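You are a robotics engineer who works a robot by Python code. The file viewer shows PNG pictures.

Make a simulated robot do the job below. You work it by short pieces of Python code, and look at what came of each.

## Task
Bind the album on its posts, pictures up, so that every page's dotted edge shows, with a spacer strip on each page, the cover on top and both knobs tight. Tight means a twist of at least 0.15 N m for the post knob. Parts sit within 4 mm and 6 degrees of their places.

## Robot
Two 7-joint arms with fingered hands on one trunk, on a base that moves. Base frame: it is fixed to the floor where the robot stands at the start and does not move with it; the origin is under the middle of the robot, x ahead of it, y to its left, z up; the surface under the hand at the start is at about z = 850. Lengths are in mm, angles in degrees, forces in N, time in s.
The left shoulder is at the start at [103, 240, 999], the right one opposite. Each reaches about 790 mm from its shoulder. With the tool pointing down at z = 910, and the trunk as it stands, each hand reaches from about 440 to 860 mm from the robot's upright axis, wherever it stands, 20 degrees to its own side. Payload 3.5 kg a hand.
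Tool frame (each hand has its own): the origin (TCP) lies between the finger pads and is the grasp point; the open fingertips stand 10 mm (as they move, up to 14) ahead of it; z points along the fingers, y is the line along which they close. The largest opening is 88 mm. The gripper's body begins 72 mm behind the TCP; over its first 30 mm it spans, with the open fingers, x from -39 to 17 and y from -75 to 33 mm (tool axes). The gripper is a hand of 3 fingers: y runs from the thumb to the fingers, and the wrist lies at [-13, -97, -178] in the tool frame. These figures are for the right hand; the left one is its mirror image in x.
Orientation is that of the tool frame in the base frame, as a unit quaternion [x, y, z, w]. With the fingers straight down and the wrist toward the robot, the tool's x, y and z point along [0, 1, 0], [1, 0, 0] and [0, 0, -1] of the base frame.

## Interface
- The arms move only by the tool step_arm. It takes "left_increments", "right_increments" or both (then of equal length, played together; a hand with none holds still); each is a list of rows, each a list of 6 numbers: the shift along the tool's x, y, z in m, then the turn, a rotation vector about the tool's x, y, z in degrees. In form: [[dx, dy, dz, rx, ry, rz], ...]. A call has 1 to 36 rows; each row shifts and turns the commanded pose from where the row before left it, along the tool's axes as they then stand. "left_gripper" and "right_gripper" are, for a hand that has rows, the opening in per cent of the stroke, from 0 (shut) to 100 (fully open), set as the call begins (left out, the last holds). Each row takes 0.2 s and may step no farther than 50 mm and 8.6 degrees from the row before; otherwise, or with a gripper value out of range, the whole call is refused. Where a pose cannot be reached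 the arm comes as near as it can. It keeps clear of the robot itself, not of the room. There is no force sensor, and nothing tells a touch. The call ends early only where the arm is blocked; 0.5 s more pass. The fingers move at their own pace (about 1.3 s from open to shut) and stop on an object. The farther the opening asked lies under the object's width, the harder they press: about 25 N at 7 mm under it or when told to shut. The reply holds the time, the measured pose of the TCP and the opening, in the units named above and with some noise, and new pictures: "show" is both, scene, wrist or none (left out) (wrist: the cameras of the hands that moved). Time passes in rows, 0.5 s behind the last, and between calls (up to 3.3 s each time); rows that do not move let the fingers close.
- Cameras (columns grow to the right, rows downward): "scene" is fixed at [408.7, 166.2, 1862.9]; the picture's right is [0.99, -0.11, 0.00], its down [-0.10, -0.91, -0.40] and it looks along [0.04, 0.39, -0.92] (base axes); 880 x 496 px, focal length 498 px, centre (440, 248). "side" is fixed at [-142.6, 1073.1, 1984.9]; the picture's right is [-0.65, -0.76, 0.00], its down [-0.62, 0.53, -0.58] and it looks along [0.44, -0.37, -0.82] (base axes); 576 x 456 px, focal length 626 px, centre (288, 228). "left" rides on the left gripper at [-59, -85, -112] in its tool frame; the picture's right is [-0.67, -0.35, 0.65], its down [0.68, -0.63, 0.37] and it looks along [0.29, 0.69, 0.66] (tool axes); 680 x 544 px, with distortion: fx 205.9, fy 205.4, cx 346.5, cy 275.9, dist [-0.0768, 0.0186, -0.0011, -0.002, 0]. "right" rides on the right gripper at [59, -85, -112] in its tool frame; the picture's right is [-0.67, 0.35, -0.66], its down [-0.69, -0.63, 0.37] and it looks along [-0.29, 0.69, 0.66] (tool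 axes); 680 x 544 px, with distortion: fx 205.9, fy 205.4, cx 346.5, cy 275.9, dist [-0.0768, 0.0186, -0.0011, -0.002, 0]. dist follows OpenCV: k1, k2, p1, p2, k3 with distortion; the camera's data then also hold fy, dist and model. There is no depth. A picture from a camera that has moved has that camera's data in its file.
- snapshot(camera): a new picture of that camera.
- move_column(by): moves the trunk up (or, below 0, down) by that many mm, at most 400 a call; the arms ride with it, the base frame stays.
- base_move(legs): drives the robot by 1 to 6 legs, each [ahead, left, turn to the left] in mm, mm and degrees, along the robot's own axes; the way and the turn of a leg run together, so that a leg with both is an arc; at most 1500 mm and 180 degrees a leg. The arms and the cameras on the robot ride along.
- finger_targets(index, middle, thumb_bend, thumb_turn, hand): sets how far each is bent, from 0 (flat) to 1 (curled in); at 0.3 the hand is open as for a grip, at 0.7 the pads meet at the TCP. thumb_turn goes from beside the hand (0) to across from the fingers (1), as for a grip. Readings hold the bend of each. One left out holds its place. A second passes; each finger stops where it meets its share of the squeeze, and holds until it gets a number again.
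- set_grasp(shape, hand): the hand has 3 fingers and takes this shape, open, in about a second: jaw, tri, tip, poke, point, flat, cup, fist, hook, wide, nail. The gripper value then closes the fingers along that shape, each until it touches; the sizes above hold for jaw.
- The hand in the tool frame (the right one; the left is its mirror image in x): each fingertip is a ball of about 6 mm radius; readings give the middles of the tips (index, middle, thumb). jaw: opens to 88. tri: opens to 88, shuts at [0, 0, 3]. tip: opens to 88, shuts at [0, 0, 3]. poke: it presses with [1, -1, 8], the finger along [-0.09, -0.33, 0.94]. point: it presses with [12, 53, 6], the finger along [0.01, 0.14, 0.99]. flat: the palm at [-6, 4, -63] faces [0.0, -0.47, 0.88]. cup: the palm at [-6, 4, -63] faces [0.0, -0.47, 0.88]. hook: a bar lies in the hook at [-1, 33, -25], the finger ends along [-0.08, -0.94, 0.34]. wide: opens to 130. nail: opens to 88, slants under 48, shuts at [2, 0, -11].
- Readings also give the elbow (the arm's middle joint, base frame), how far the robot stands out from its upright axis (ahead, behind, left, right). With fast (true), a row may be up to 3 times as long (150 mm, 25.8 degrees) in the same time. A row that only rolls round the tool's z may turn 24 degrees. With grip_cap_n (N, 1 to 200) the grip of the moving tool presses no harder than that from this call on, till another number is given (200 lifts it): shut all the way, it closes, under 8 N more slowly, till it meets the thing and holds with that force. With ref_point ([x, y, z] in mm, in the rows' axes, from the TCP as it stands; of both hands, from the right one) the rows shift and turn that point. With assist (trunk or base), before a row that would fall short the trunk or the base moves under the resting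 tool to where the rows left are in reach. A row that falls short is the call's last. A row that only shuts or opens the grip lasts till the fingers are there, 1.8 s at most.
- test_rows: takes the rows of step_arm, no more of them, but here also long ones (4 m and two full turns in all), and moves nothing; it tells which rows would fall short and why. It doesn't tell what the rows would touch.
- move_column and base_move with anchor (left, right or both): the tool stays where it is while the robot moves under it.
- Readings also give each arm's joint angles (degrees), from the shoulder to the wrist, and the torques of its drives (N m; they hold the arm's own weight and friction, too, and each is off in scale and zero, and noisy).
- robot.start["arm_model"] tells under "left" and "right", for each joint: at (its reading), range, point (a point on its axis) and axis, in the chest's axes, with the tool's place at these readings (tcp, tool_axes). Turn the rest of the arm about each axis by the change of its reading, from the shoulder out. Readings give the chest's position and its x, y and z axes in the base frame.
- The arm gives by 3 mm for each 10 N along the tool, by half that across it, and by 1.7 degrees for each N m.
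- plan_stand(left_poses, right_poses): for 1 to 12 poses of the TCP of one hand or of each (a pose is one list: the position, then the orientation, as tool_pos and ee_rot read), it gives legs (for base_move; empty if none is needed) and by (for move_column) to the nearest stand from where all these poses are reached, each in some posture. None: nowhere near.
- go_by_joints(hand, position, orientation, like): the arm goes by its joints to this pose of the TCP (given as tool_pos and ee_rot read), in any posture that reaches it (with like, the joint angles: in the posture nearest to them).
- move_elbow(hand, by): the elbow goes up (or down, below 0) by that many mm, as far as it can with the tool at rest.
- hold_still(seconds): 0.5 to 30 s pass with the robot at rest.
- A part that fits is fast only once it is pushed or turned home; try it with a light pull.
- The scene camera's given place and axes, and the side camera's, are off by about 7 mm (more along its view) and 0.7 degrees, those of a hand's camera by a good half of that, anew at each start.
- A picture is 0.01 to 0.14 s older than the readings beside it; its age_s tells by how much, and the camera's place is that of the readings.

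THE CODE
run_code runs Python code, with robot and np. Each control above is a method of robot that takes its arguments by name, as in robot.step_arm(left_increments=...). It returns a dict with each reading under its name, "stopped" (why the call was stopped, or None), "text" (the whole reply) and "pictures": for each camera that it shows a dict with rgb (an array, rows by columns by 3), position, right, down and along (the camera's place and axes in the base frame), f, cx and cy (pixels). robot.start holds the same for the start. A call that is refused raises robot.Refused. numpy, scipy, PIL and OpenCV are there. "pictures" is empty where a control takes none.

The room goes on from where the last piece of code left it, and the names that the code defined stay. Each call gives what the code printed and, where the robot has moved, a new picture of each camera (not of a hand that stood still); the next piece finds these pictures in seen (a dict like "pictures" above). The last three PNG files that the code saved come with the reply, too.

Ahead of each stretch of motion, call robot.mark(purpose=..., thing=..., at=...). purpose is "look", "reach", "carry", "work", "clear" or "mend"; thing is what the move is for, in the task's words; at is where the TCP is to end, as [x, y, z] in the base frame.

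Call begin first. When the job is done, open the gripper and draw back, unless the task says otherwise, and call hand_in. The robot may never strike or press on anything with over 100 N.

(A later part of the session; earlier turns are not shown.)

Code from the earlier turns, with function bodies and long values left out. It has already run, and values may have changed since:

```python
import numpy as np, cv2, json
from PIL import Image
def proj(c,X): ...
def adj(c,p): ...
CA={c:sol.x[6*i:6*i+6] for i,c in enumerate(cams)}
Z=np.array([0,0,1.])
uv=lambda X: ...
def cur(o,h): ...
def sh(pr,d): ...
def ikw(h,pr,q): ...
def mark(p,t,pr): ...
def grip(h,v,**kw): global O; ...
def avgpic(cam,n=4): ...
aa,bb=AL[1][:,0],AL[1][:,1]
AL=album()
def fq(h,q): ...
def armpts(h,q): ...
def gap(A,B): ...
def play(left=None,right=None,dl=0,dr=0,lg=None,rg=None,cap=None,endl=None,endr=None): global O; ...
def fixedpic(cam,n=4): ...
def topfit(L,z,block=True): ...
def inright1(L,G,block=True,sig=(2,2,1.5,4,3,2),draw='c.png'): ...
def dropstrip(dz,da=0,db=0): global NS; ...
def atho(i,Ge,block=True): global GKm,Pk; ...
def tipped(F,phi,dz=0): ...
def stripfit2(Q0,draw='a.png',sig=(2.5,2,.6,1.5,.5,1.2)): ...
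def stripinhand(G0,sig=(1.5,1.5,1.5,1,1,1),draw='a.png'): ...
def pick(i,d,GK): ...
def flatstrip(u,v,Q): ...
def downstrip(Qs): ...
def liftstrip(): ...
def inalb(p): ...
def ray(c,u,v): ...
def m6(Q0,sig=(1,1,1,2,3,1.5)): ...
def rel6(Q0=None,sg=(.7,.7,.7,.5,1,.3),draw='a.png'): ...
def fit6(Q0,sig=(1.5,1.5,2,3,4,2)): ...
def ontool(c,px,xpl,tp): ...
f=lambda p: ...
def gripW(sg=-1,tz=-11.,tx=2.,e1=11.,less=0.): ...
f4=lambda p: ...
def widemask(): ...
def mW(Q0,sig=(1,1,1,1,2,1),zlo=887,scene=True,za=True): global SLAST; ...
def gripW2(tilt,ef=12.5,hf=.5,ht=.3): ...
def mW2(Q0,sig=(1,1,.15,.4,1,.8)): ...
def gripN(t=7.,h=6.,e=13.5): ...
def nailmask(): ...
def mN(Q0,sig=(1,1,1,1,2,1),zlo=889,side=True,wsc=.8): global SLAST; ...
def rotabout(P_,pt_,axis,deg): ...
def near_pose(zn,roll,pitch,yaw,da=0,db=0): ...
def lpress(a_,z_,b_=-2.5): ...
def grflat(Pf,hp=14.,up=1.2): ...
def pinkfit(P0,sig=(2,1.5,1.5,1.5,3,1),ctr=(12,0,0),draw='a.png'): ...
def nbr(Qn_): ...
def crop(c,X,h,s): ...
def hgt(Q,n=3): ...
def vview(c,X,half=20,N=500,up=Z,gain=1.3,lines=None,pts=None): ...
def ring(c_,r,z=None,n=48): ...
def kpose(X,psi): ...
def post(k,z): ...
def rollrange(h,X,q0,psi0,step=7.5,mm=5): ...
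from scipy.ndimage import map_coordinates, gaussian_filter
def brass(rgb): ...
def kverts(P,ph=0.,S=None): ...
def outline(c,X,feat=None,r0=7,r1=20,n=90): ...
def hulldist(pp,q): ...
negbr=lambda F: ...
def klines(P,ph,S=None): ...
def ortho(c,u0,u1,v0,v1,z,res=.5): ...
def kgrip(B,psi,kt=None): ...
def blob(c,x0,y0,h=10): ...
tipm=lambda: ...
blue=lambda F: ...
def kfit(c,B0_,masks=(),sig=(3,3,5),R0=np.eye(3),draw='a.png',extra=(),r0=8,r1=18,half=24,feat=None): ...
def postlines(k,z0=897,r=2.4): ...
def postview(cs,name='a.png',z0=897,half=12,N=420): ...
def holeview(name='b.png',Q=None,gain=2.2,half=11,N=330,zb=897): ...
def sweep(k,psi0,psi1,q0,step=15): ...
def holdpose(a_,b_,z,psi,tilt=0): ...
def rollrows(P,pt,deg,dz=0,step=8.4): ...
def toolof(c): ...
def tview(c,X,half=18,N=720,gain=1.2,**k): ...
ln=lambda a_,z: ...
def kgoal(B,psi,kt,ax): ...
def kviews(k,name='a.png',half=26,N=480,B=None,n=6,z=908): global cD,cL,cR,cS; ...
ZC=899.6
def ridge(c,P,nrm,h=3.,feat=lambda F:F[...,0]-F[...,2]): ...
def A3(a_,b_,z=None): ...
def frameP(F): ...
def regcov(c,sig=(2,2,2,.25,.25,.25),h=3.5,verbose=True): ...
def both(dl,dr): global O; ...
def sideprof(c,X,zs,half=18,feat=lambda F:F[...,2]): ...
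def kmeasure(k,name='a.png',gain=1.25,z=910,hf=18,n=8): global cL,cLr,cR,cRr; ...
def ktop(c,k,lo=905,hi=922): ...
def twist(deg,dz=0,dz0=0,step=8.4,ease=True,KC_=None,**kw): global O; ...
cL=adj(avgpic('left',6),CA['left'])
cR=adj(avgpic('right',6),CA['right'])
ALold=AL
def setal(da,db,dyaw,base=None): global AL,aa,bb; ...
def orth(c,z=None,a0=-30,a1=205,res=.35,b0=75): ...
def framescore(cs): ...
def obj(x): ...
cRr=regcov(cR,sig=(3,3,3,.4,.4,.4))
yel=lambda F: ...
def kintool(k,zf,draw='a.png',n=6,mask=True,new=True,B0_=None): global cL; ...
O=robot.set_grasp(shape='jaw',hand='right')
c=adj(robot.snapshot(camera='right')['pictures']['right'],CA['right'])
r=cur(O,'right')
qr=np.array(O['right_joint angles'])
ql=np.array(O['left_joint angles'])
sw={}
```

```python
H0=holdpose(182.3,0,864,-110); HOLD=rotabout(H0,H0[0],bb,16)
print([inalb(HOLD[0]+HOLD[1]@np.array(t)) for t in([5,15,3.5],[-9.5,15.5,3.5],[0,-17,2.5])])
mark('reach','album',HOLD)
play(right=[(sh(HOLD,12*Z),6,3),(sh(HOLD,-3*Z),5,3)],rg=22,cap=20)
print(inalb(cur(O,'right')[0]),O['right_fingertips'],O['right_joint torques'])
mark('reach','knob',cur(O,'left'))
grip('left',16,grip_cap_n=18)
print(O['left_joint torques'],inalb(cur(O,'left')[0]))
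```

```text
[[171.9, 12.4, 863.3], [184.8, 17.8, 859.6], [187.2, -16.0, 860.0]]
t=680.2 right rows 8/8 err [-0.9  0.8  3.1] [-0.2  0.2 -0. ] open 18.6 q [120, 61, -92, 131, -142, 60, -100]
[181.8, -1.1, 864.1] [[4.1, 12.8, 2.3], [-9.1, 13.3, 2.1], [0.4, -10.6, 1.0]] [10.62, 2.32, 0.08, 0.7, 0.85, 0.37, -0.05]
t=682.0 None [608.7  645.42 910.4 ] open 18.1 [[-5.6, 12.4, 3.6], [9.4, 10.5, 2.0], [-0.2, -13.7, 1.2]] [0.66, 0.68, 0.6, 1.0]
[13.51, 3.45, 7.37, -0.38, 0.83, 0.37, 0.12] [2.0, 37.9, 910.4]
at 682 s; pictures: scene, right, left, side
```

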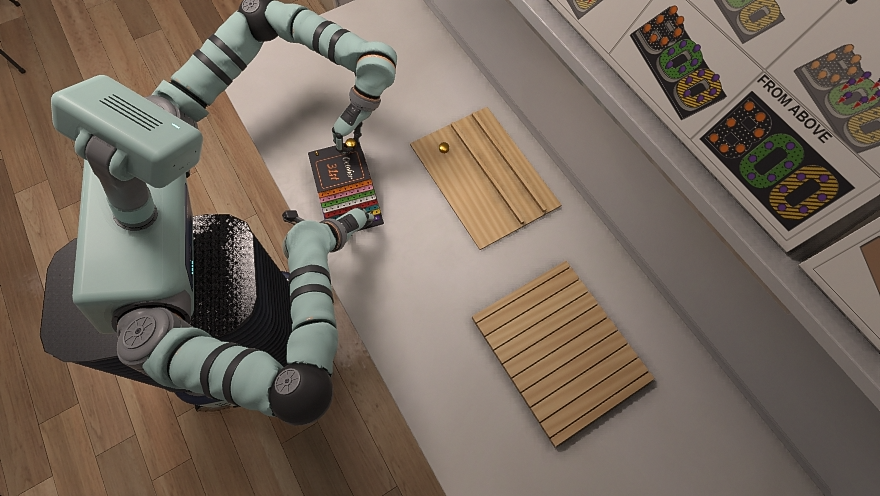

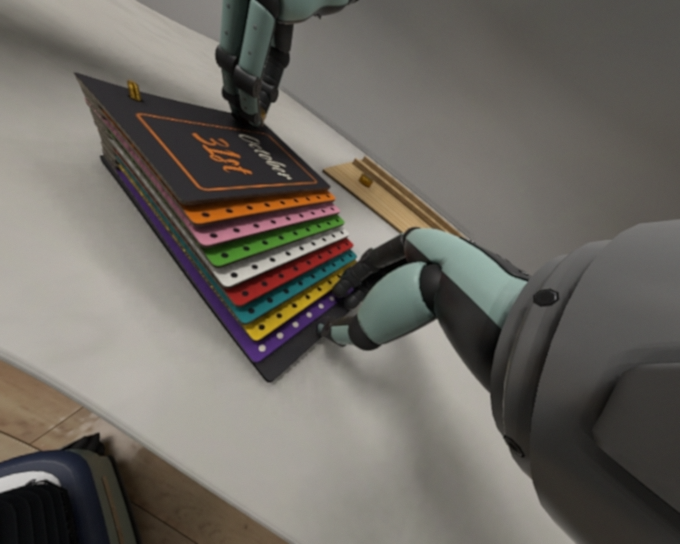

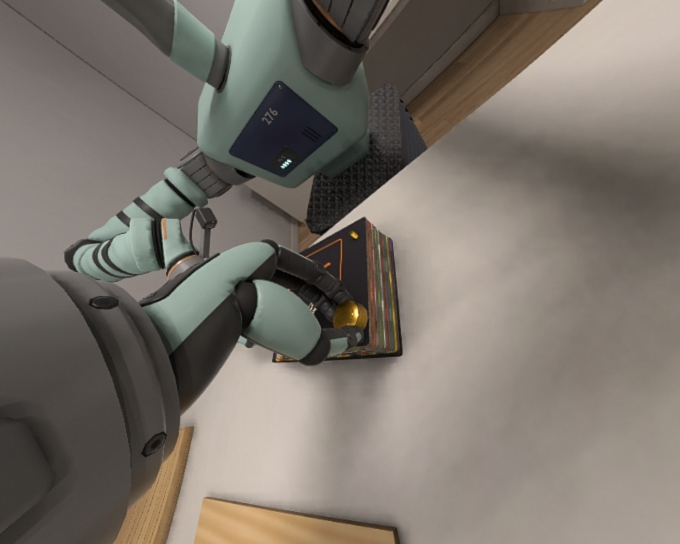

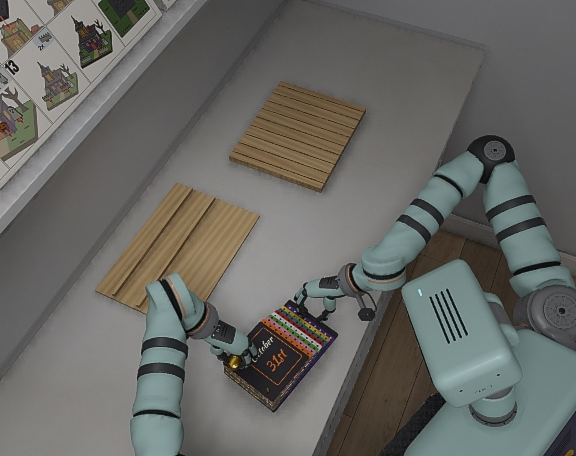

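```python
def cc3():
    P=np.array(O['left_fingertips'])[:,:2]; A=2*(P[1:]-P[0]); b=(P[1:]**2).sum(1)-(P[0]**2).sum(); c=np.linalg.solve(A,b); return c.round(1),round(np.linalg.norm(P[0]-c),1)
KC=np.array([0.5,-0.2,10.0])
c0=adj(avgpic('left',2),CA['left'])
mark('work','knob',cur(O,'left'))
twist(60,dz=-0.2); print(cc3())
c1=adj(avgpic('left',2),CA['left'])
def kv(c,gain=2.0,half=24,N=600):
    t=toolof(c); return vview(c,t[0]+t[1]@np.array([.5,0,4]),half,N,gain=gain)
Image.fromarray(np.hstack([kv(c0),kv(c1)])).save('a.png')
```

```text
t=684.3 psi 119.8 centre [1.8, 37.8, 902.1] err [-0.1  0.2  0.1] tips [[-4.7, 12.7, 3.6], [8.5, 10.4, 2.4], [-0.1, -14.1, 3.1]] open 12.1 
  q [130.5, 54.6, -104.2, 86.4, -102.7, 143.6, -28.8] tq [14.0, 2.92, 5.83, -2.33, -0.19, -0.14, 0.13] ["left joints allow a turn about the tool's z of: [190.0, -150.0]"]
(array([-0.2, -0.3]), np.float64(13.8))
at 684 s; pictures: scene, left, side, a.png
```

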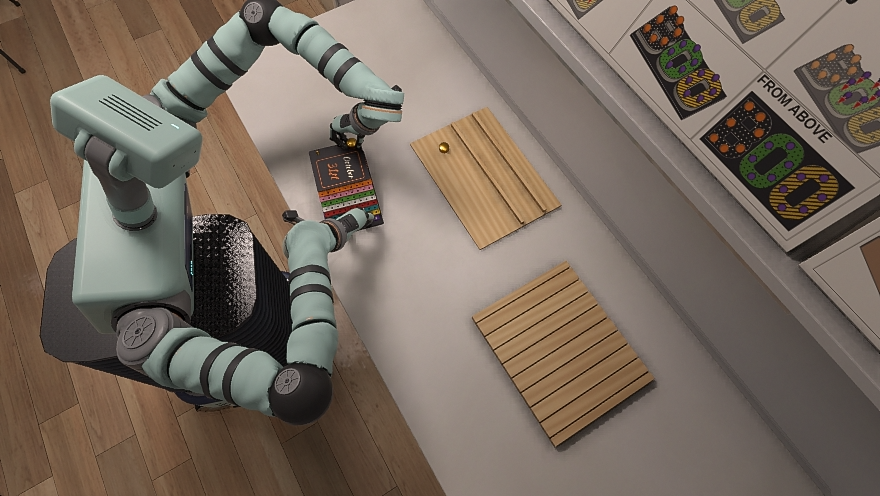

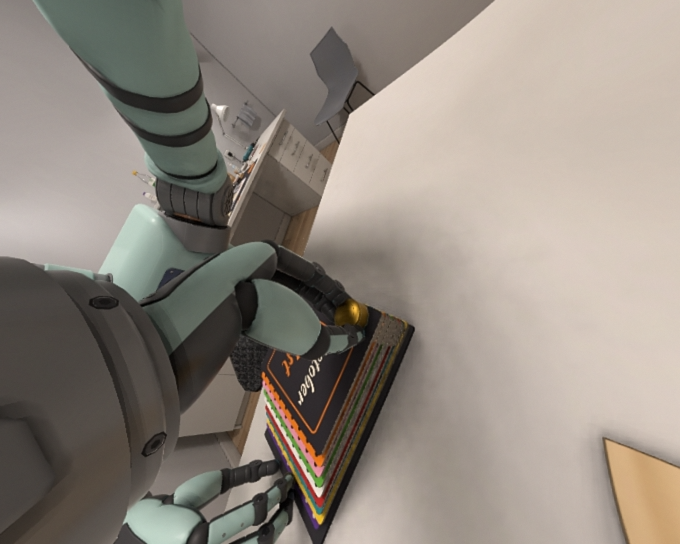

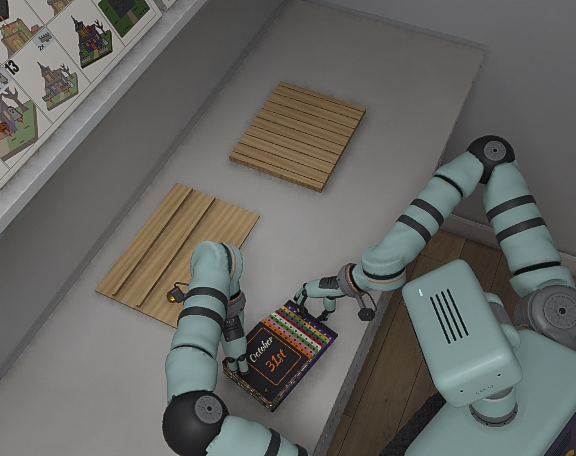

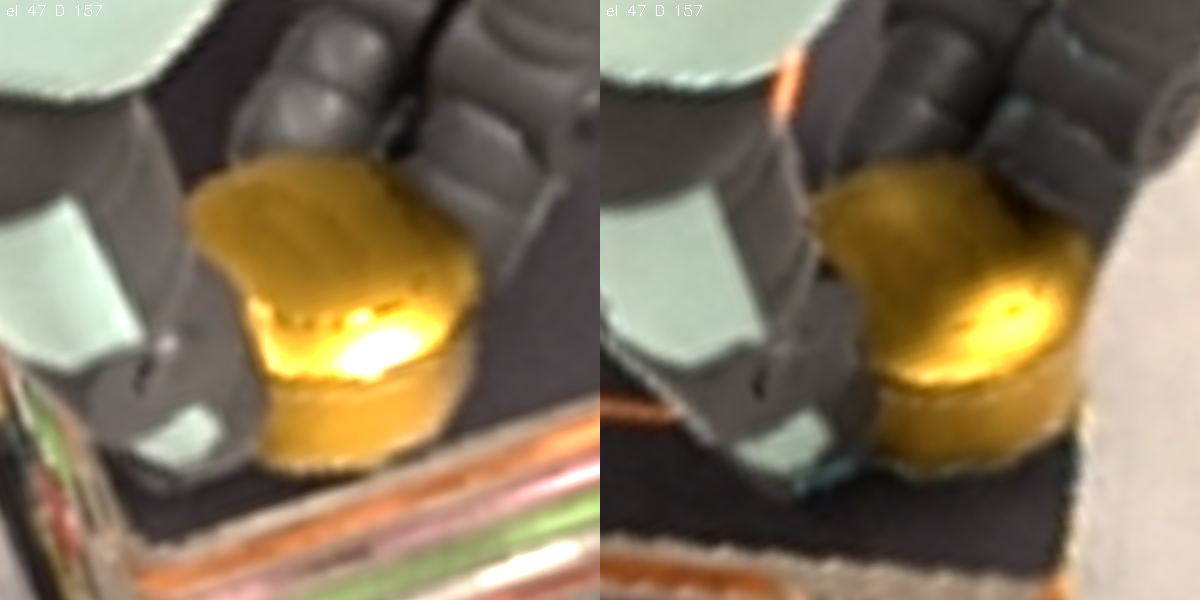

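```python
twist(75,dz=-0.3); print(cc3())
def kside(k,name='a.png',n=4,prev=None):
    global cL,cR,cRr
    cL=adj(avgpic('left',n),CA['left']); cR=adj(avgpic('right',n),CA['right'])
    try: cRr=regcov(cR,sig=(3,3,3,.4,.4,.4))
    except Exception as e: cRr=cR; print('noreg')
    try: print('ktop',ktop(cRr,k))
    except Exception as e: print('no ktop')
    ims=[kv(cL),vview(cRr,post(k,908),24,600,gain=1.9,lines=[ring(post(k,ZC),12.3)])]
    Image.fromarray(np.hstack(ims)).save(name)
kside(1)
```

```text
t=686.8 psi 194.7 centre [1.3, 37.3, 901.8] err [-0.2 -0.2 -0. ] tips [[-5.1, 13.4, 3.7], [9.1, 10.2, 3.4], [-0.1, -14.1, 3.1]] open 12.1 
  q [143.9, 56.3, -112.3, 112.2, -119.5, 123.0, -69.9] tq [11.56, 0.86, 5.95, -2.34, -0.12, -0.17, 0.04] ["left joints allow a turn about the tool's z of: [120.0, -230.0]"]
(array([-0.7,  0. ]), np.float64(14.1))
  cam shift [7.33 2.04 0.13] rot [0.07 0.33 3.88] n [8, 17, 13, 2] rms px 0.04
ktop 920.32
at 688 s; pictures: scene, left, side, a.png
```

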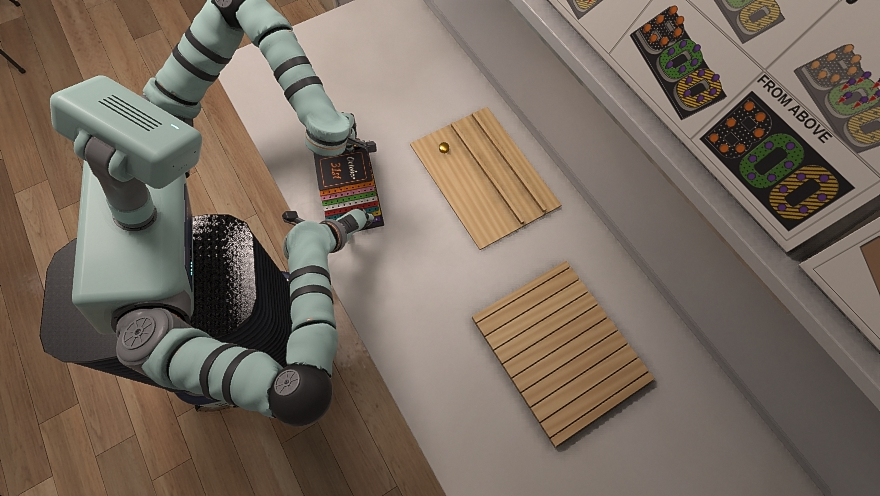

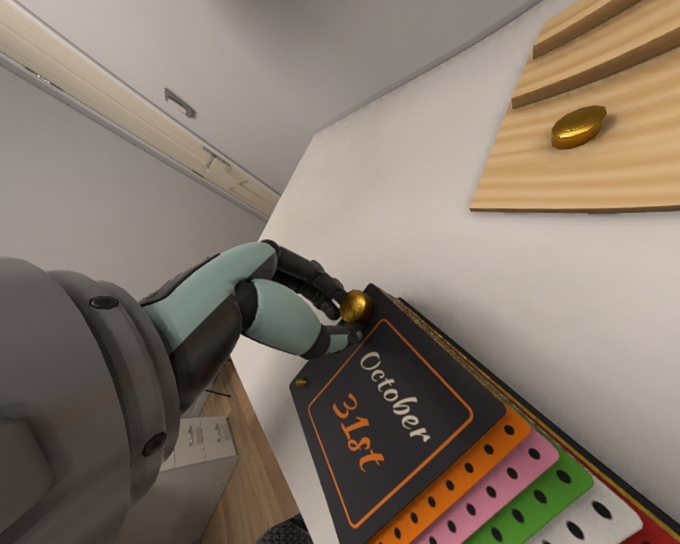

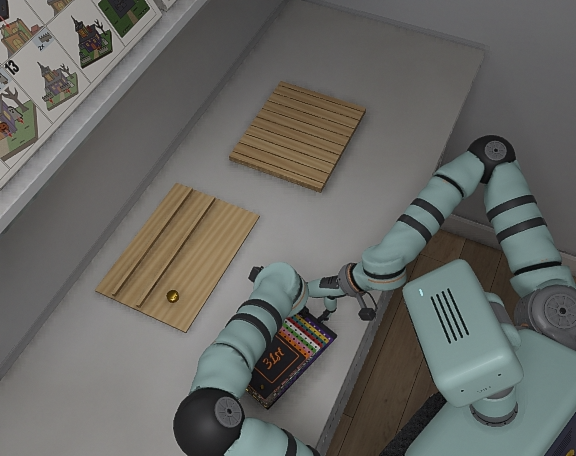

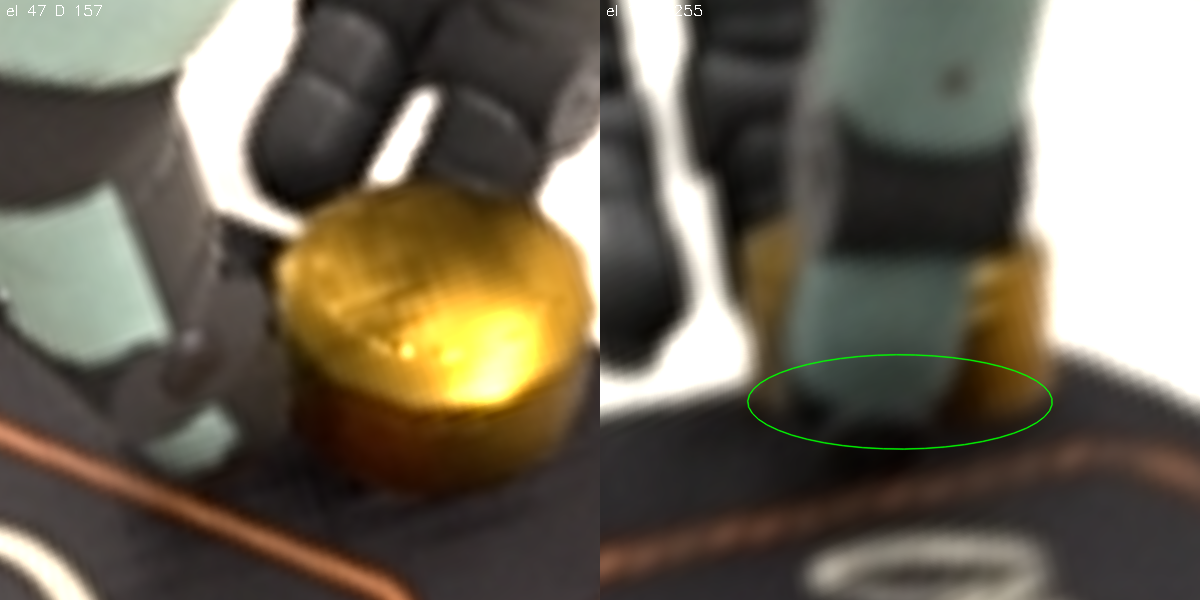

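```python
O=robot.hold_still(seconds=0.5); print(O['t'],O['left_fingertips'],O['left_opening'],O['left_bend'],O['left_joint torques'],inalb(cur(O,'left')[0]),'| right',O['right_fingertips'],inalb(cur(O,'right')[0]))
cL=adj(avgpic('left',3),CA['left']); t=toolof(cL)
ll=[]
for tp in O['left_fingertips']:
    p=t[0]+t[1]@np.array(tp); w=p-cL['position']; w/=np.linalg.norm(w); r=np.cross(w,Z); r/=np.linalg.norm(r); dn=np.cross(w,r); th=np.linspace(0,2*np.pi,40); ll.append(p+6*(np.cos(th)[:,None]*r+np.sin(th)[:,None]*dn))
X=t[0]+t[1]@np.array([.5,0,4])
Image.fromarray(np.hstack([vview(cL,X,34,800,gain=2.0),vview(cL,X,34,800,gain=2.0,lines=ll)])).save('b.png')
t,B,B2=kintool(1,901.0,new=False,B0_=t[0]+t[1]@np.array([-7.8,2.9,10.5]),mask=False)
```

```text
688.2 [[-5.1, 13.4, 3.7], [9.0, 13.5, 2.7], [-0.1, -14.1, 3.1]] 13.2 [0.62, 0.64, 0.64, 1.0] [12.18, 1.47, 5.76, -1.99, -0.18, -0.29, 0.04] [3.6, 38.5, 913.0] | right [[4.4, 15.8, 2.5], [-9.2, 15.2, 3.1], [0.4, -16.7, 2.1]] [183.0, -0.6, 865.4]
  knob [617.48 645.51 897.69] facet 19.5 n 85 inliers 36
  free depth: tool [-8.21  5.68 14.04] alb [-0.4, 46.4, 897.7] | at foot z 901.0 : tool [-9.69  3.28 10.73] alb [2.3, 47.2, 901.0] | tcp [3.1, 36.9, 911.7]
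at 688 s; pictures: scene, side, b.png, a.png
```

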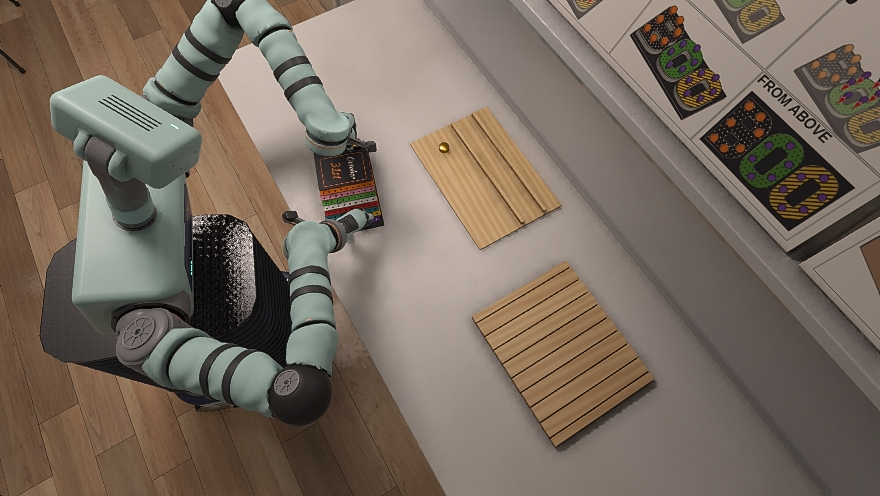

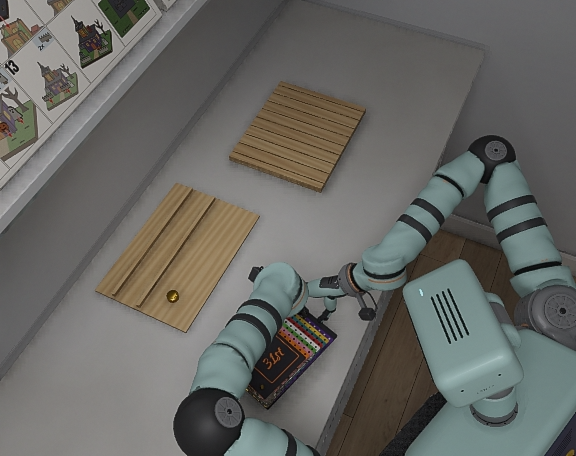

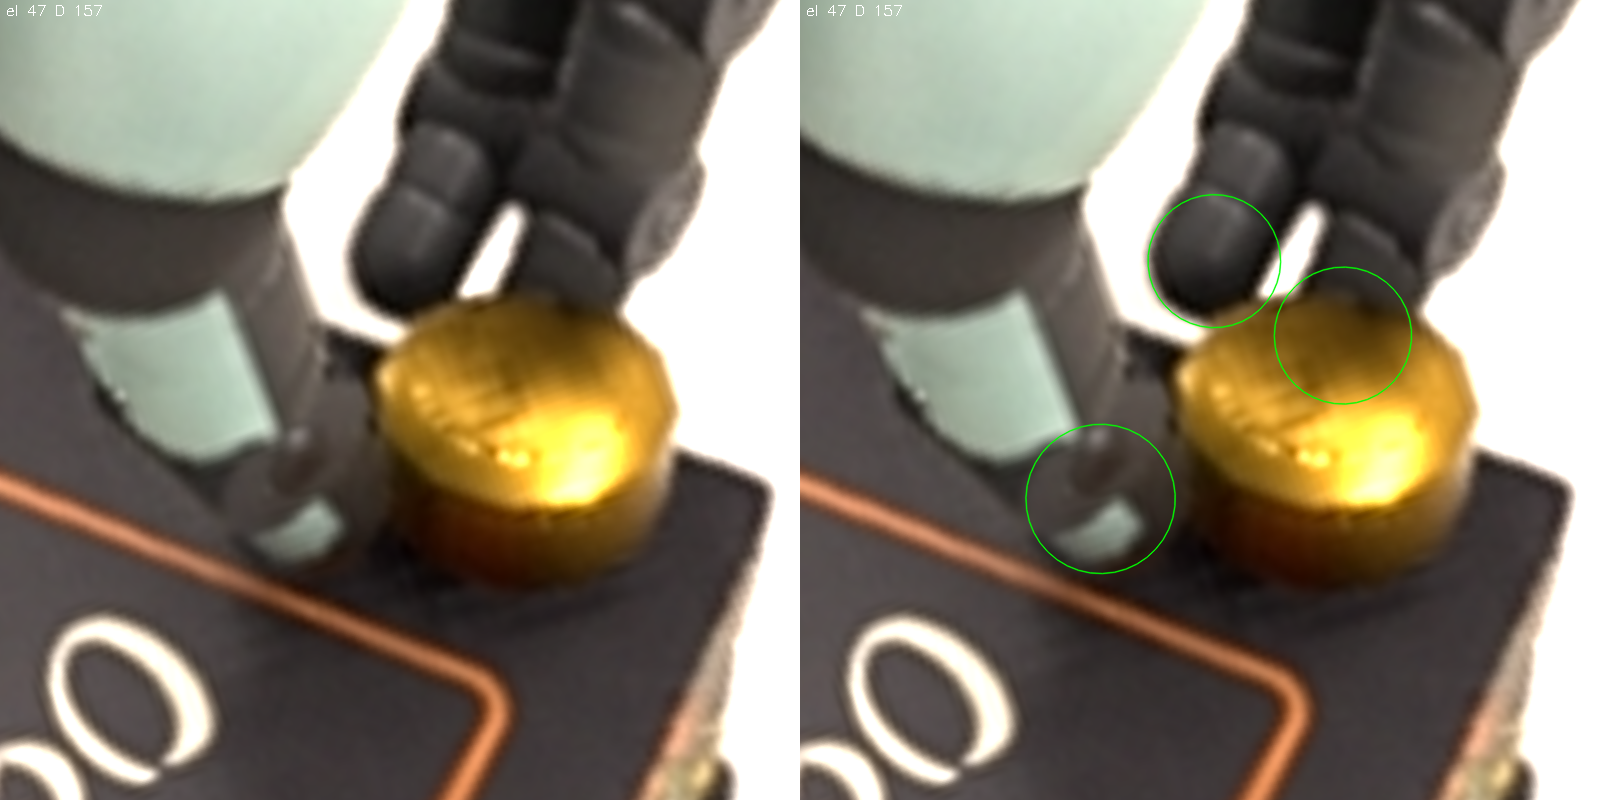

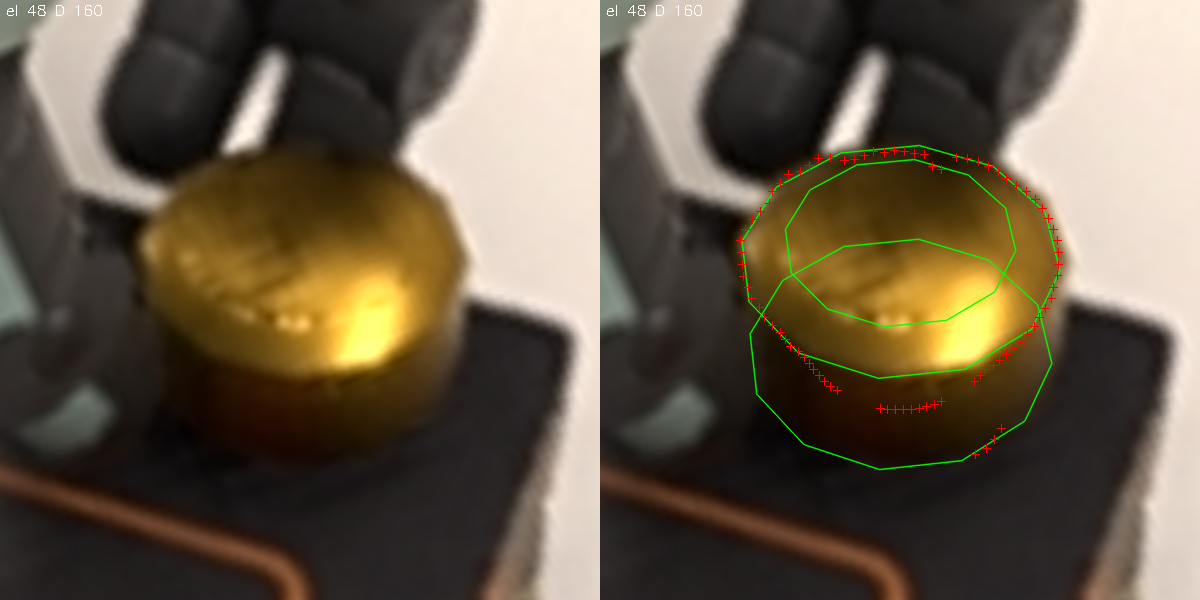

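```python
c2=adj(avgpic('left',10),CA['left'])
def topview(c,kt,frame='tool',half=15,N=450,hp=True):
    t=toolof(c); X=t[0]+t[1]@np.array(kt); ex,ey=(t[1][:,0],t[1][:,1]) if frame=='tool' else (aa,-bb)
    g=np.linspace(-half,half,N); P=X+g[None,:,None]*ex+g[:,None,None]*ey; px=proj(c,P.reshape(-1,3)).reshape(N,N,2).astype(np.float32)
    im=cv2.remap(c['rgb'].astype(np.float32),px[...,0],px[...,1],cv2.INTER_CUBIC)
    L=np.log(np.clip(im[...,0]+im[...,1],5,None)); h=np.clip(128+(L-gaussian_filter(L,14))*1500,0,255)
    return np.vstack([np.clip(im*1.5,0,255),np.dstack([h]*3)]).astype(np.uint8)
Image.fromarray(np.hstack([topview(c0,[0,0,-2]),topview(c1,[-.6,.4,-2]),topview(c2,[-9.5,3.4,-2])])).save('a.png')
cS=fixedpic('scene',3); cD=fixedpic('side',3)
print(robot.snapshot(camera='scene')['text'])
```

```text
taken
at 688 s; pictures: a.png
```

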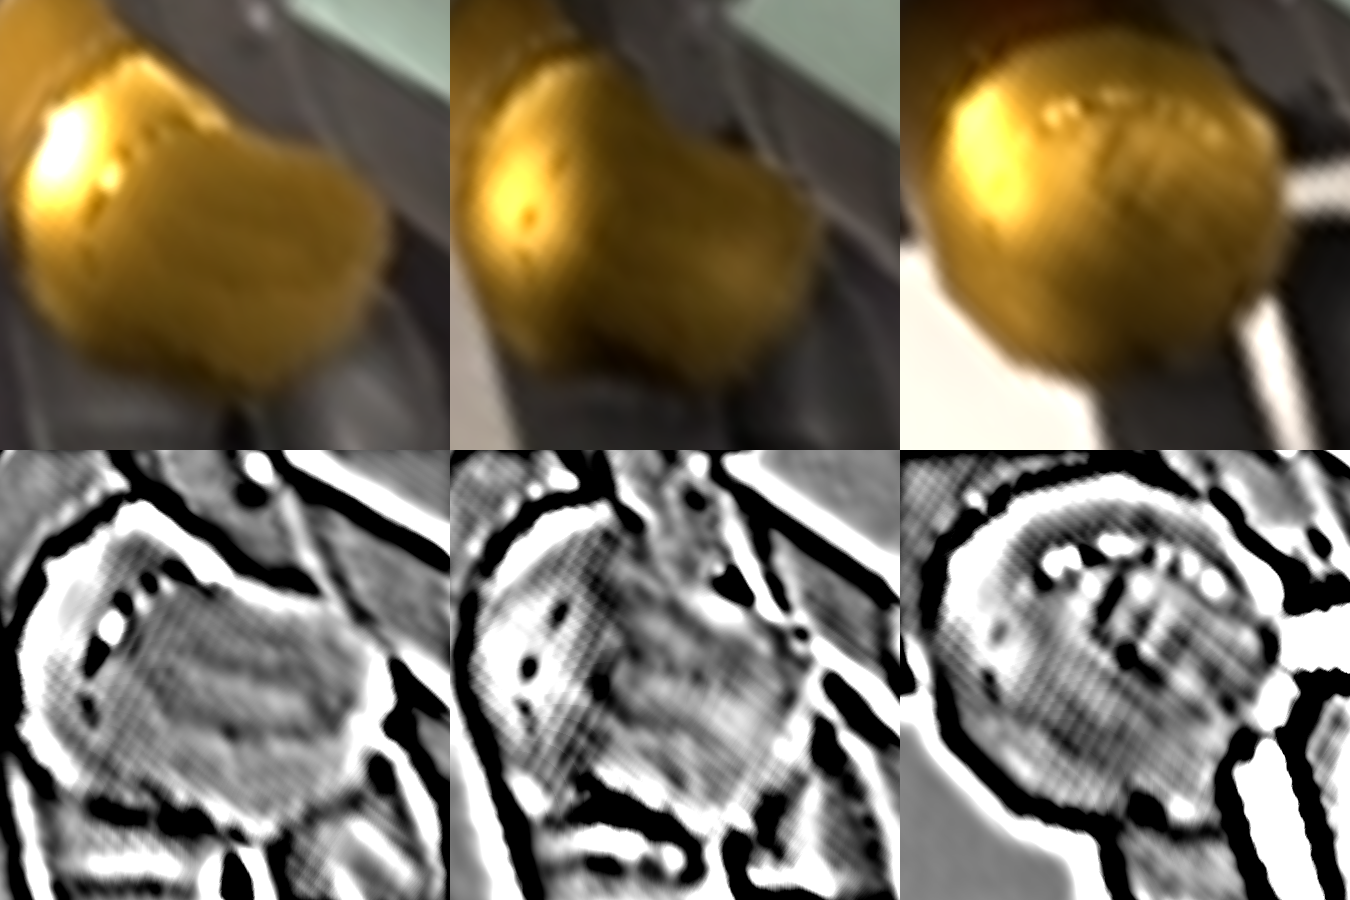

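```python
from scipy.optimize import minimize
def rereg(span=16,yaw=6):
    global cS,cD
    cS=fixedpic('scene',3); cD=fixedpic('side',3); base=AL; best=None
    def sc(x): setal(*x,base=base); return -framescore([cS,cD])
    for da in np.arange(-6,6.1,2):
        for db in np.arange(-span,span+.1,2):
            for dy in np.arange(-yaw,yaw+.1,1.5):
                s=sc((da,db,dy))
                if best is None or s<best[0]: best=(s,(da,db,dy))
    r=minimize(sc,best[1],method='Nelder-Mead',options=dict(xatol=.05,fatol=.5,initial_simplex=np.array(best[1])+np.r_[np.zeros((1,3)),np.eye(3)*.7])); setal(*r.x,base=base)
    print('album moved',r.x.round(2),'score',round(-r.fun),'posts mid',uv(AL[0]).round(1),'from start',np.linalg.norm(AL[0]-ALold[0]).round(1),'yaw',np.degrees(np.arctan2(aa@ALold[1][:,1],aa@ALold[1][:,0])).round(1))
AL_b2=AL
rereg()
cLr=regcov(c2,sig=(3,3,3,.3,.3,.3)); cR=adj(avgpic('right',6),CA['right']); cRr=regcov(cR,sig=(3,3,3,.4,.4,.4))
B,ph=kfit(cLr,post(1,901),sig=(5,5,8),draw='a.png',feat=yel,r0=9,r1=16); w=B-cLr['position']
for zf in(899.6,901,902): print(zf,inalb(cLr['position']+w*(zf-cLr['position'][2])/w[2]))
Image.fromarray(np.hstack([vview(cRr,post(1,906),22,800,gain=2.4),vview(cRr,post(1,906),22,800,gain=2.4,lines=[ring(post(1,ZC),12.2)])])).save('b.png')
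```

```text
album moved [ 0.12 10.32 -3.84] score 1404 posts mid [582.5 654.3   0. ] from start 16.2 yaw -0.6
  cam shift [1.46 1.79 1.96] rot [ 0.25 -0.54 -0.08] n [17, 17, 13, 13] rms px 0.06
  cam shift [ 0.52 -0.86 -0.01] rot [0.1  0.25 0.11] n [9, 17, 13, 4] rms px 0.06
  knob [620.01 643.1  899.88] facet 17.7 n 81 inliers 42
899.6 [-1.7, 39.0, 899.6]
901 [-0.5, 39.4, 901.0]
902 [0.3, 39.7, 902.0]
at 688 s; pictures: a.png, b.png
```

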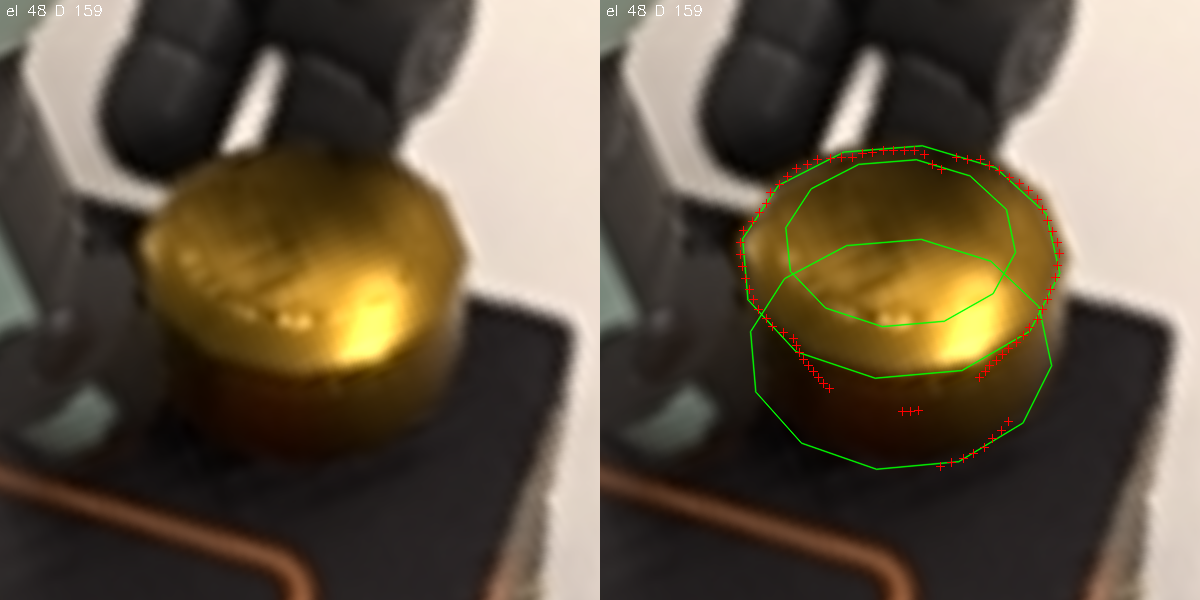

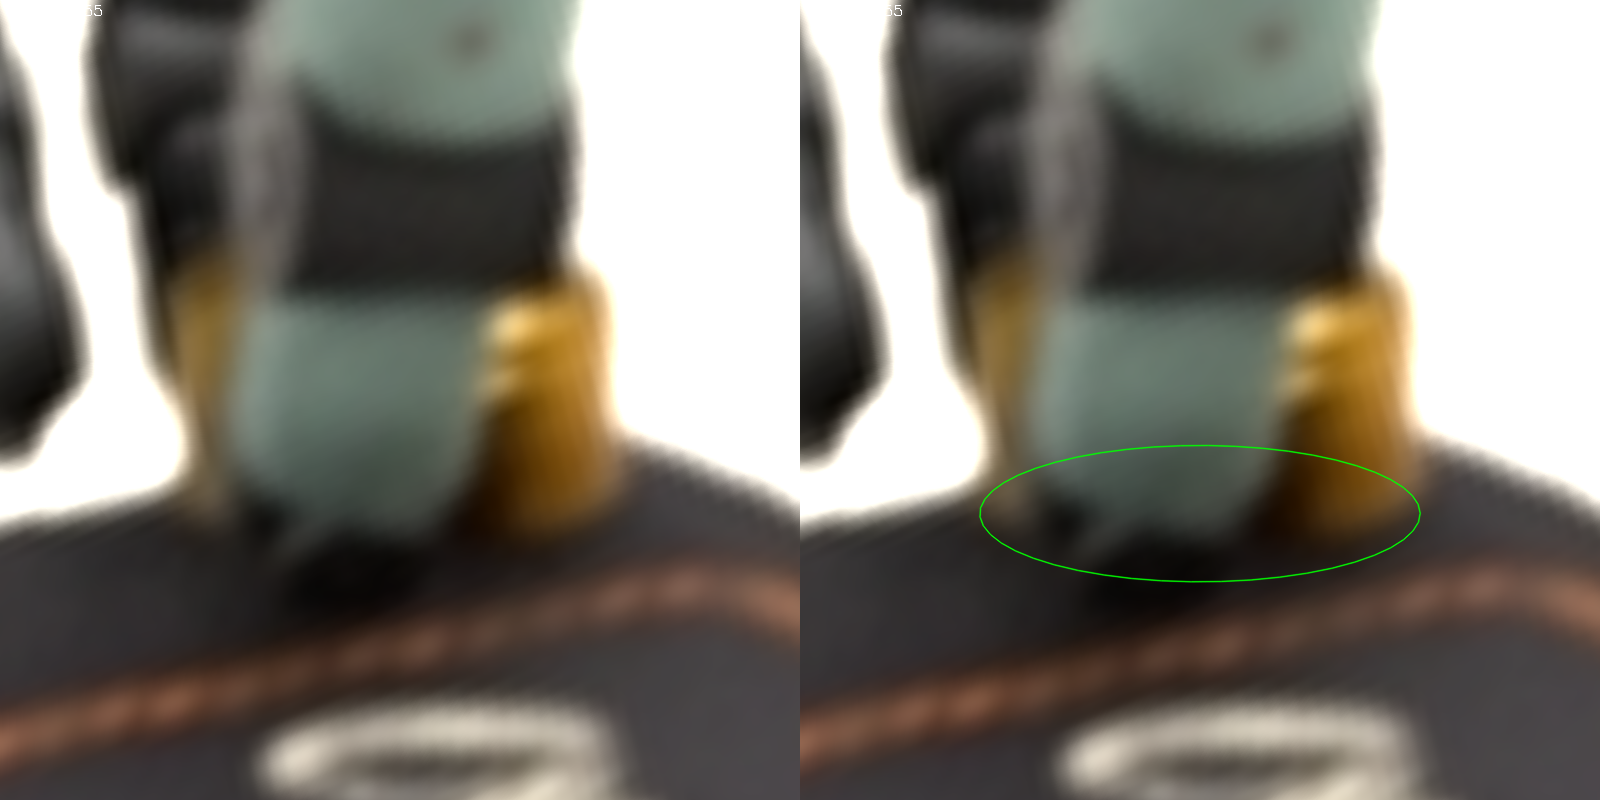

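```python
KC=np.array([1.0,-0.4,10.0])
def over(k,psi,off=(0,0),z=911.3): return kgrip(post(k,z)+off[0]*aa+off[1]*bb,psi,np.array([KC[0],KC[1],0]))
a=cur(O,'left'); G=over(1,120,(0.5,-0.8),912.5)
mark('reach','knob',G)
play(left=[(sh(a,0.5*Z),.2,7.5),(over(1,185,(0.5,-.8),912.5),4,7.5),G],lg=42,cap=5)
print(O['left_fingertips'])
kside(1,'b.png',n=6)
t,B,B2=kintool(1,901,new=False)
```

```text
t=692.8 left rows 16/16 err [-0.7  1.  -1.2] [ 0.2 -0.  -0. ] open 36.2 q [132, 53, -107, 84, -104, 144, -35]
[[-4.8, 23.2, 3.2], [8.7, 24.1, 3.1], [-0.3, -25.2, 2.8]]
  cam shift [ 0.76 -0.93  0.04] rot [0.11 0.31 0.07] n [11, 17, 13, 9] rms px 0.06
ktop 915.7
  knob [615.69 641.41 898.48] facet 29.5 n 73 inliers 50
  free depth: tool [ 3.24  3.11 13.03] alb [1.6, 35.6, 898.5] | at foot z 901 : tool [ 1.88  1.32 10.5 ] alb [1.3, 37.8, 901.0] | tcp [0.3, 39.9, 911.5]
at 693 s; pictures: scene, left, side, b.png, a.png
```

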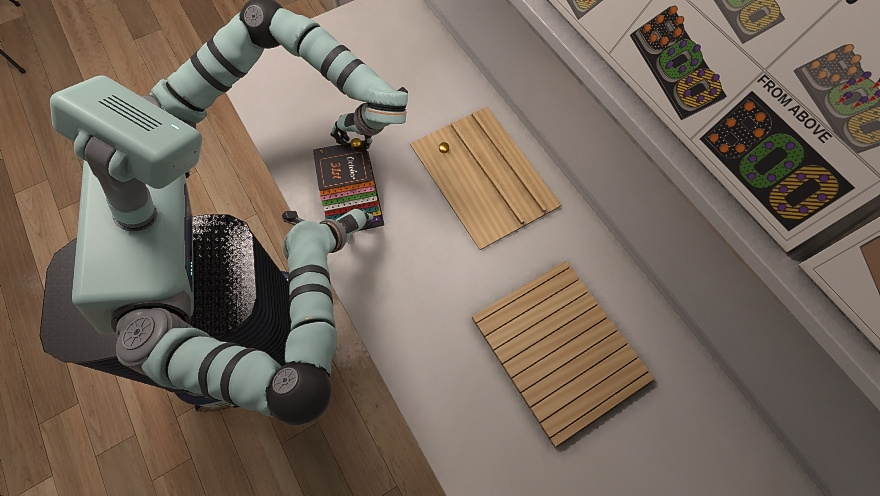

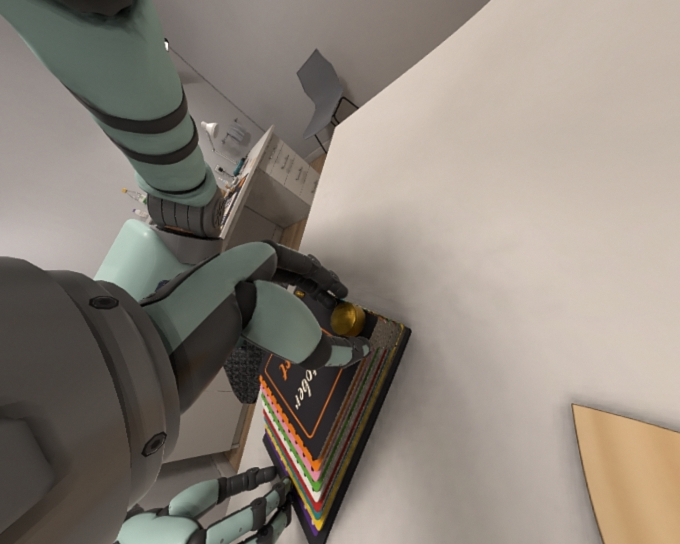

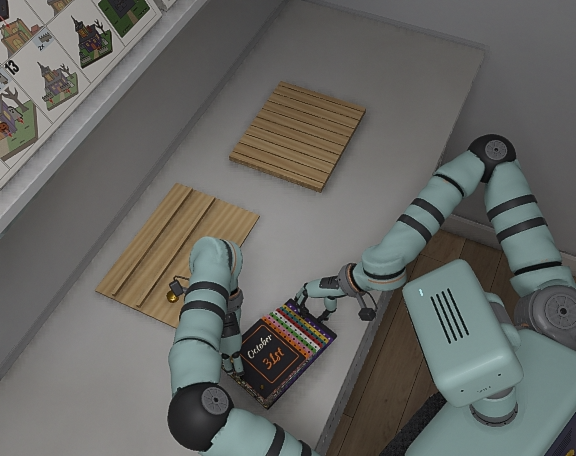

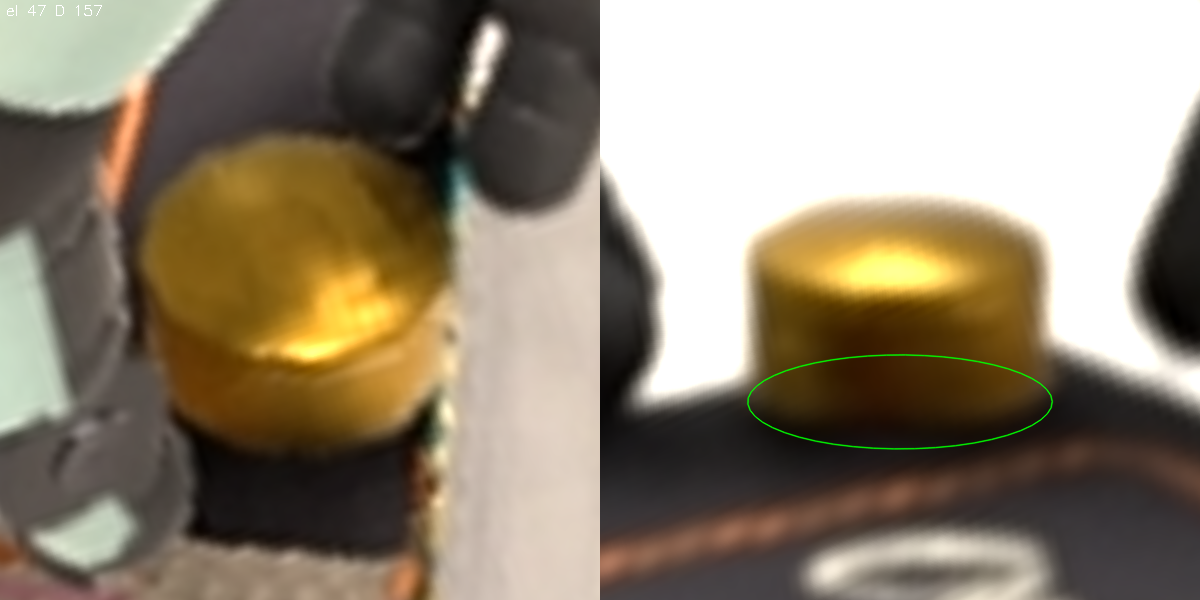

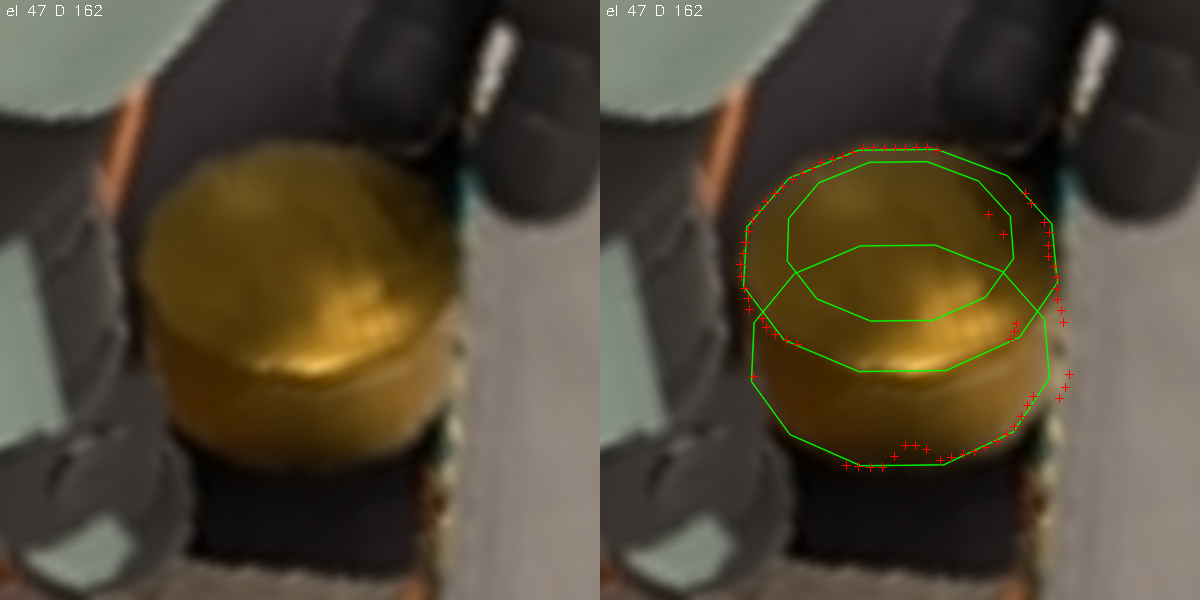

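```python
def kel(c,k): w=post(k,910)-c['position']; return np.degrees(np.arcsin(-w[2]/np.linalg.norm(w)))
print('el',kel(cRr,1)); KLOG=[('A after 2nd stroke',915.7,kel(cRr,1))]; cRA2=cRr
G=over(1,0,(1.3,-1.4),911.8); mark('reach','knob',G)
a=cur(O,'left')
play(left=[over(1,60,(1.3,-1.4),912),G],lg=38)
t,B,B2=kintool(1,901)
```

```text
el 15.720549069430662
t=697.3 left rows 18/18 err [2.3 0.4 0.3] [ 0.  -0.5  0.1] open 34.3 q [102, 82, -68, 105, -74, 78, 112]
  knob [621.39 637.87 898.4 ] facet 21.4 n 64 inliers 39
  free depth: tool [ 2.29  2.18 14.48] alb [3.1, 42.1, 898.4] | at foot z 901 : tool [ 0.92  0.37 11.89] alb [1.3, 40.7, 901.0] | tcp [0.8, 39.9, 912.9]
at 698 s; pictures: scene, left, side, a.png
```

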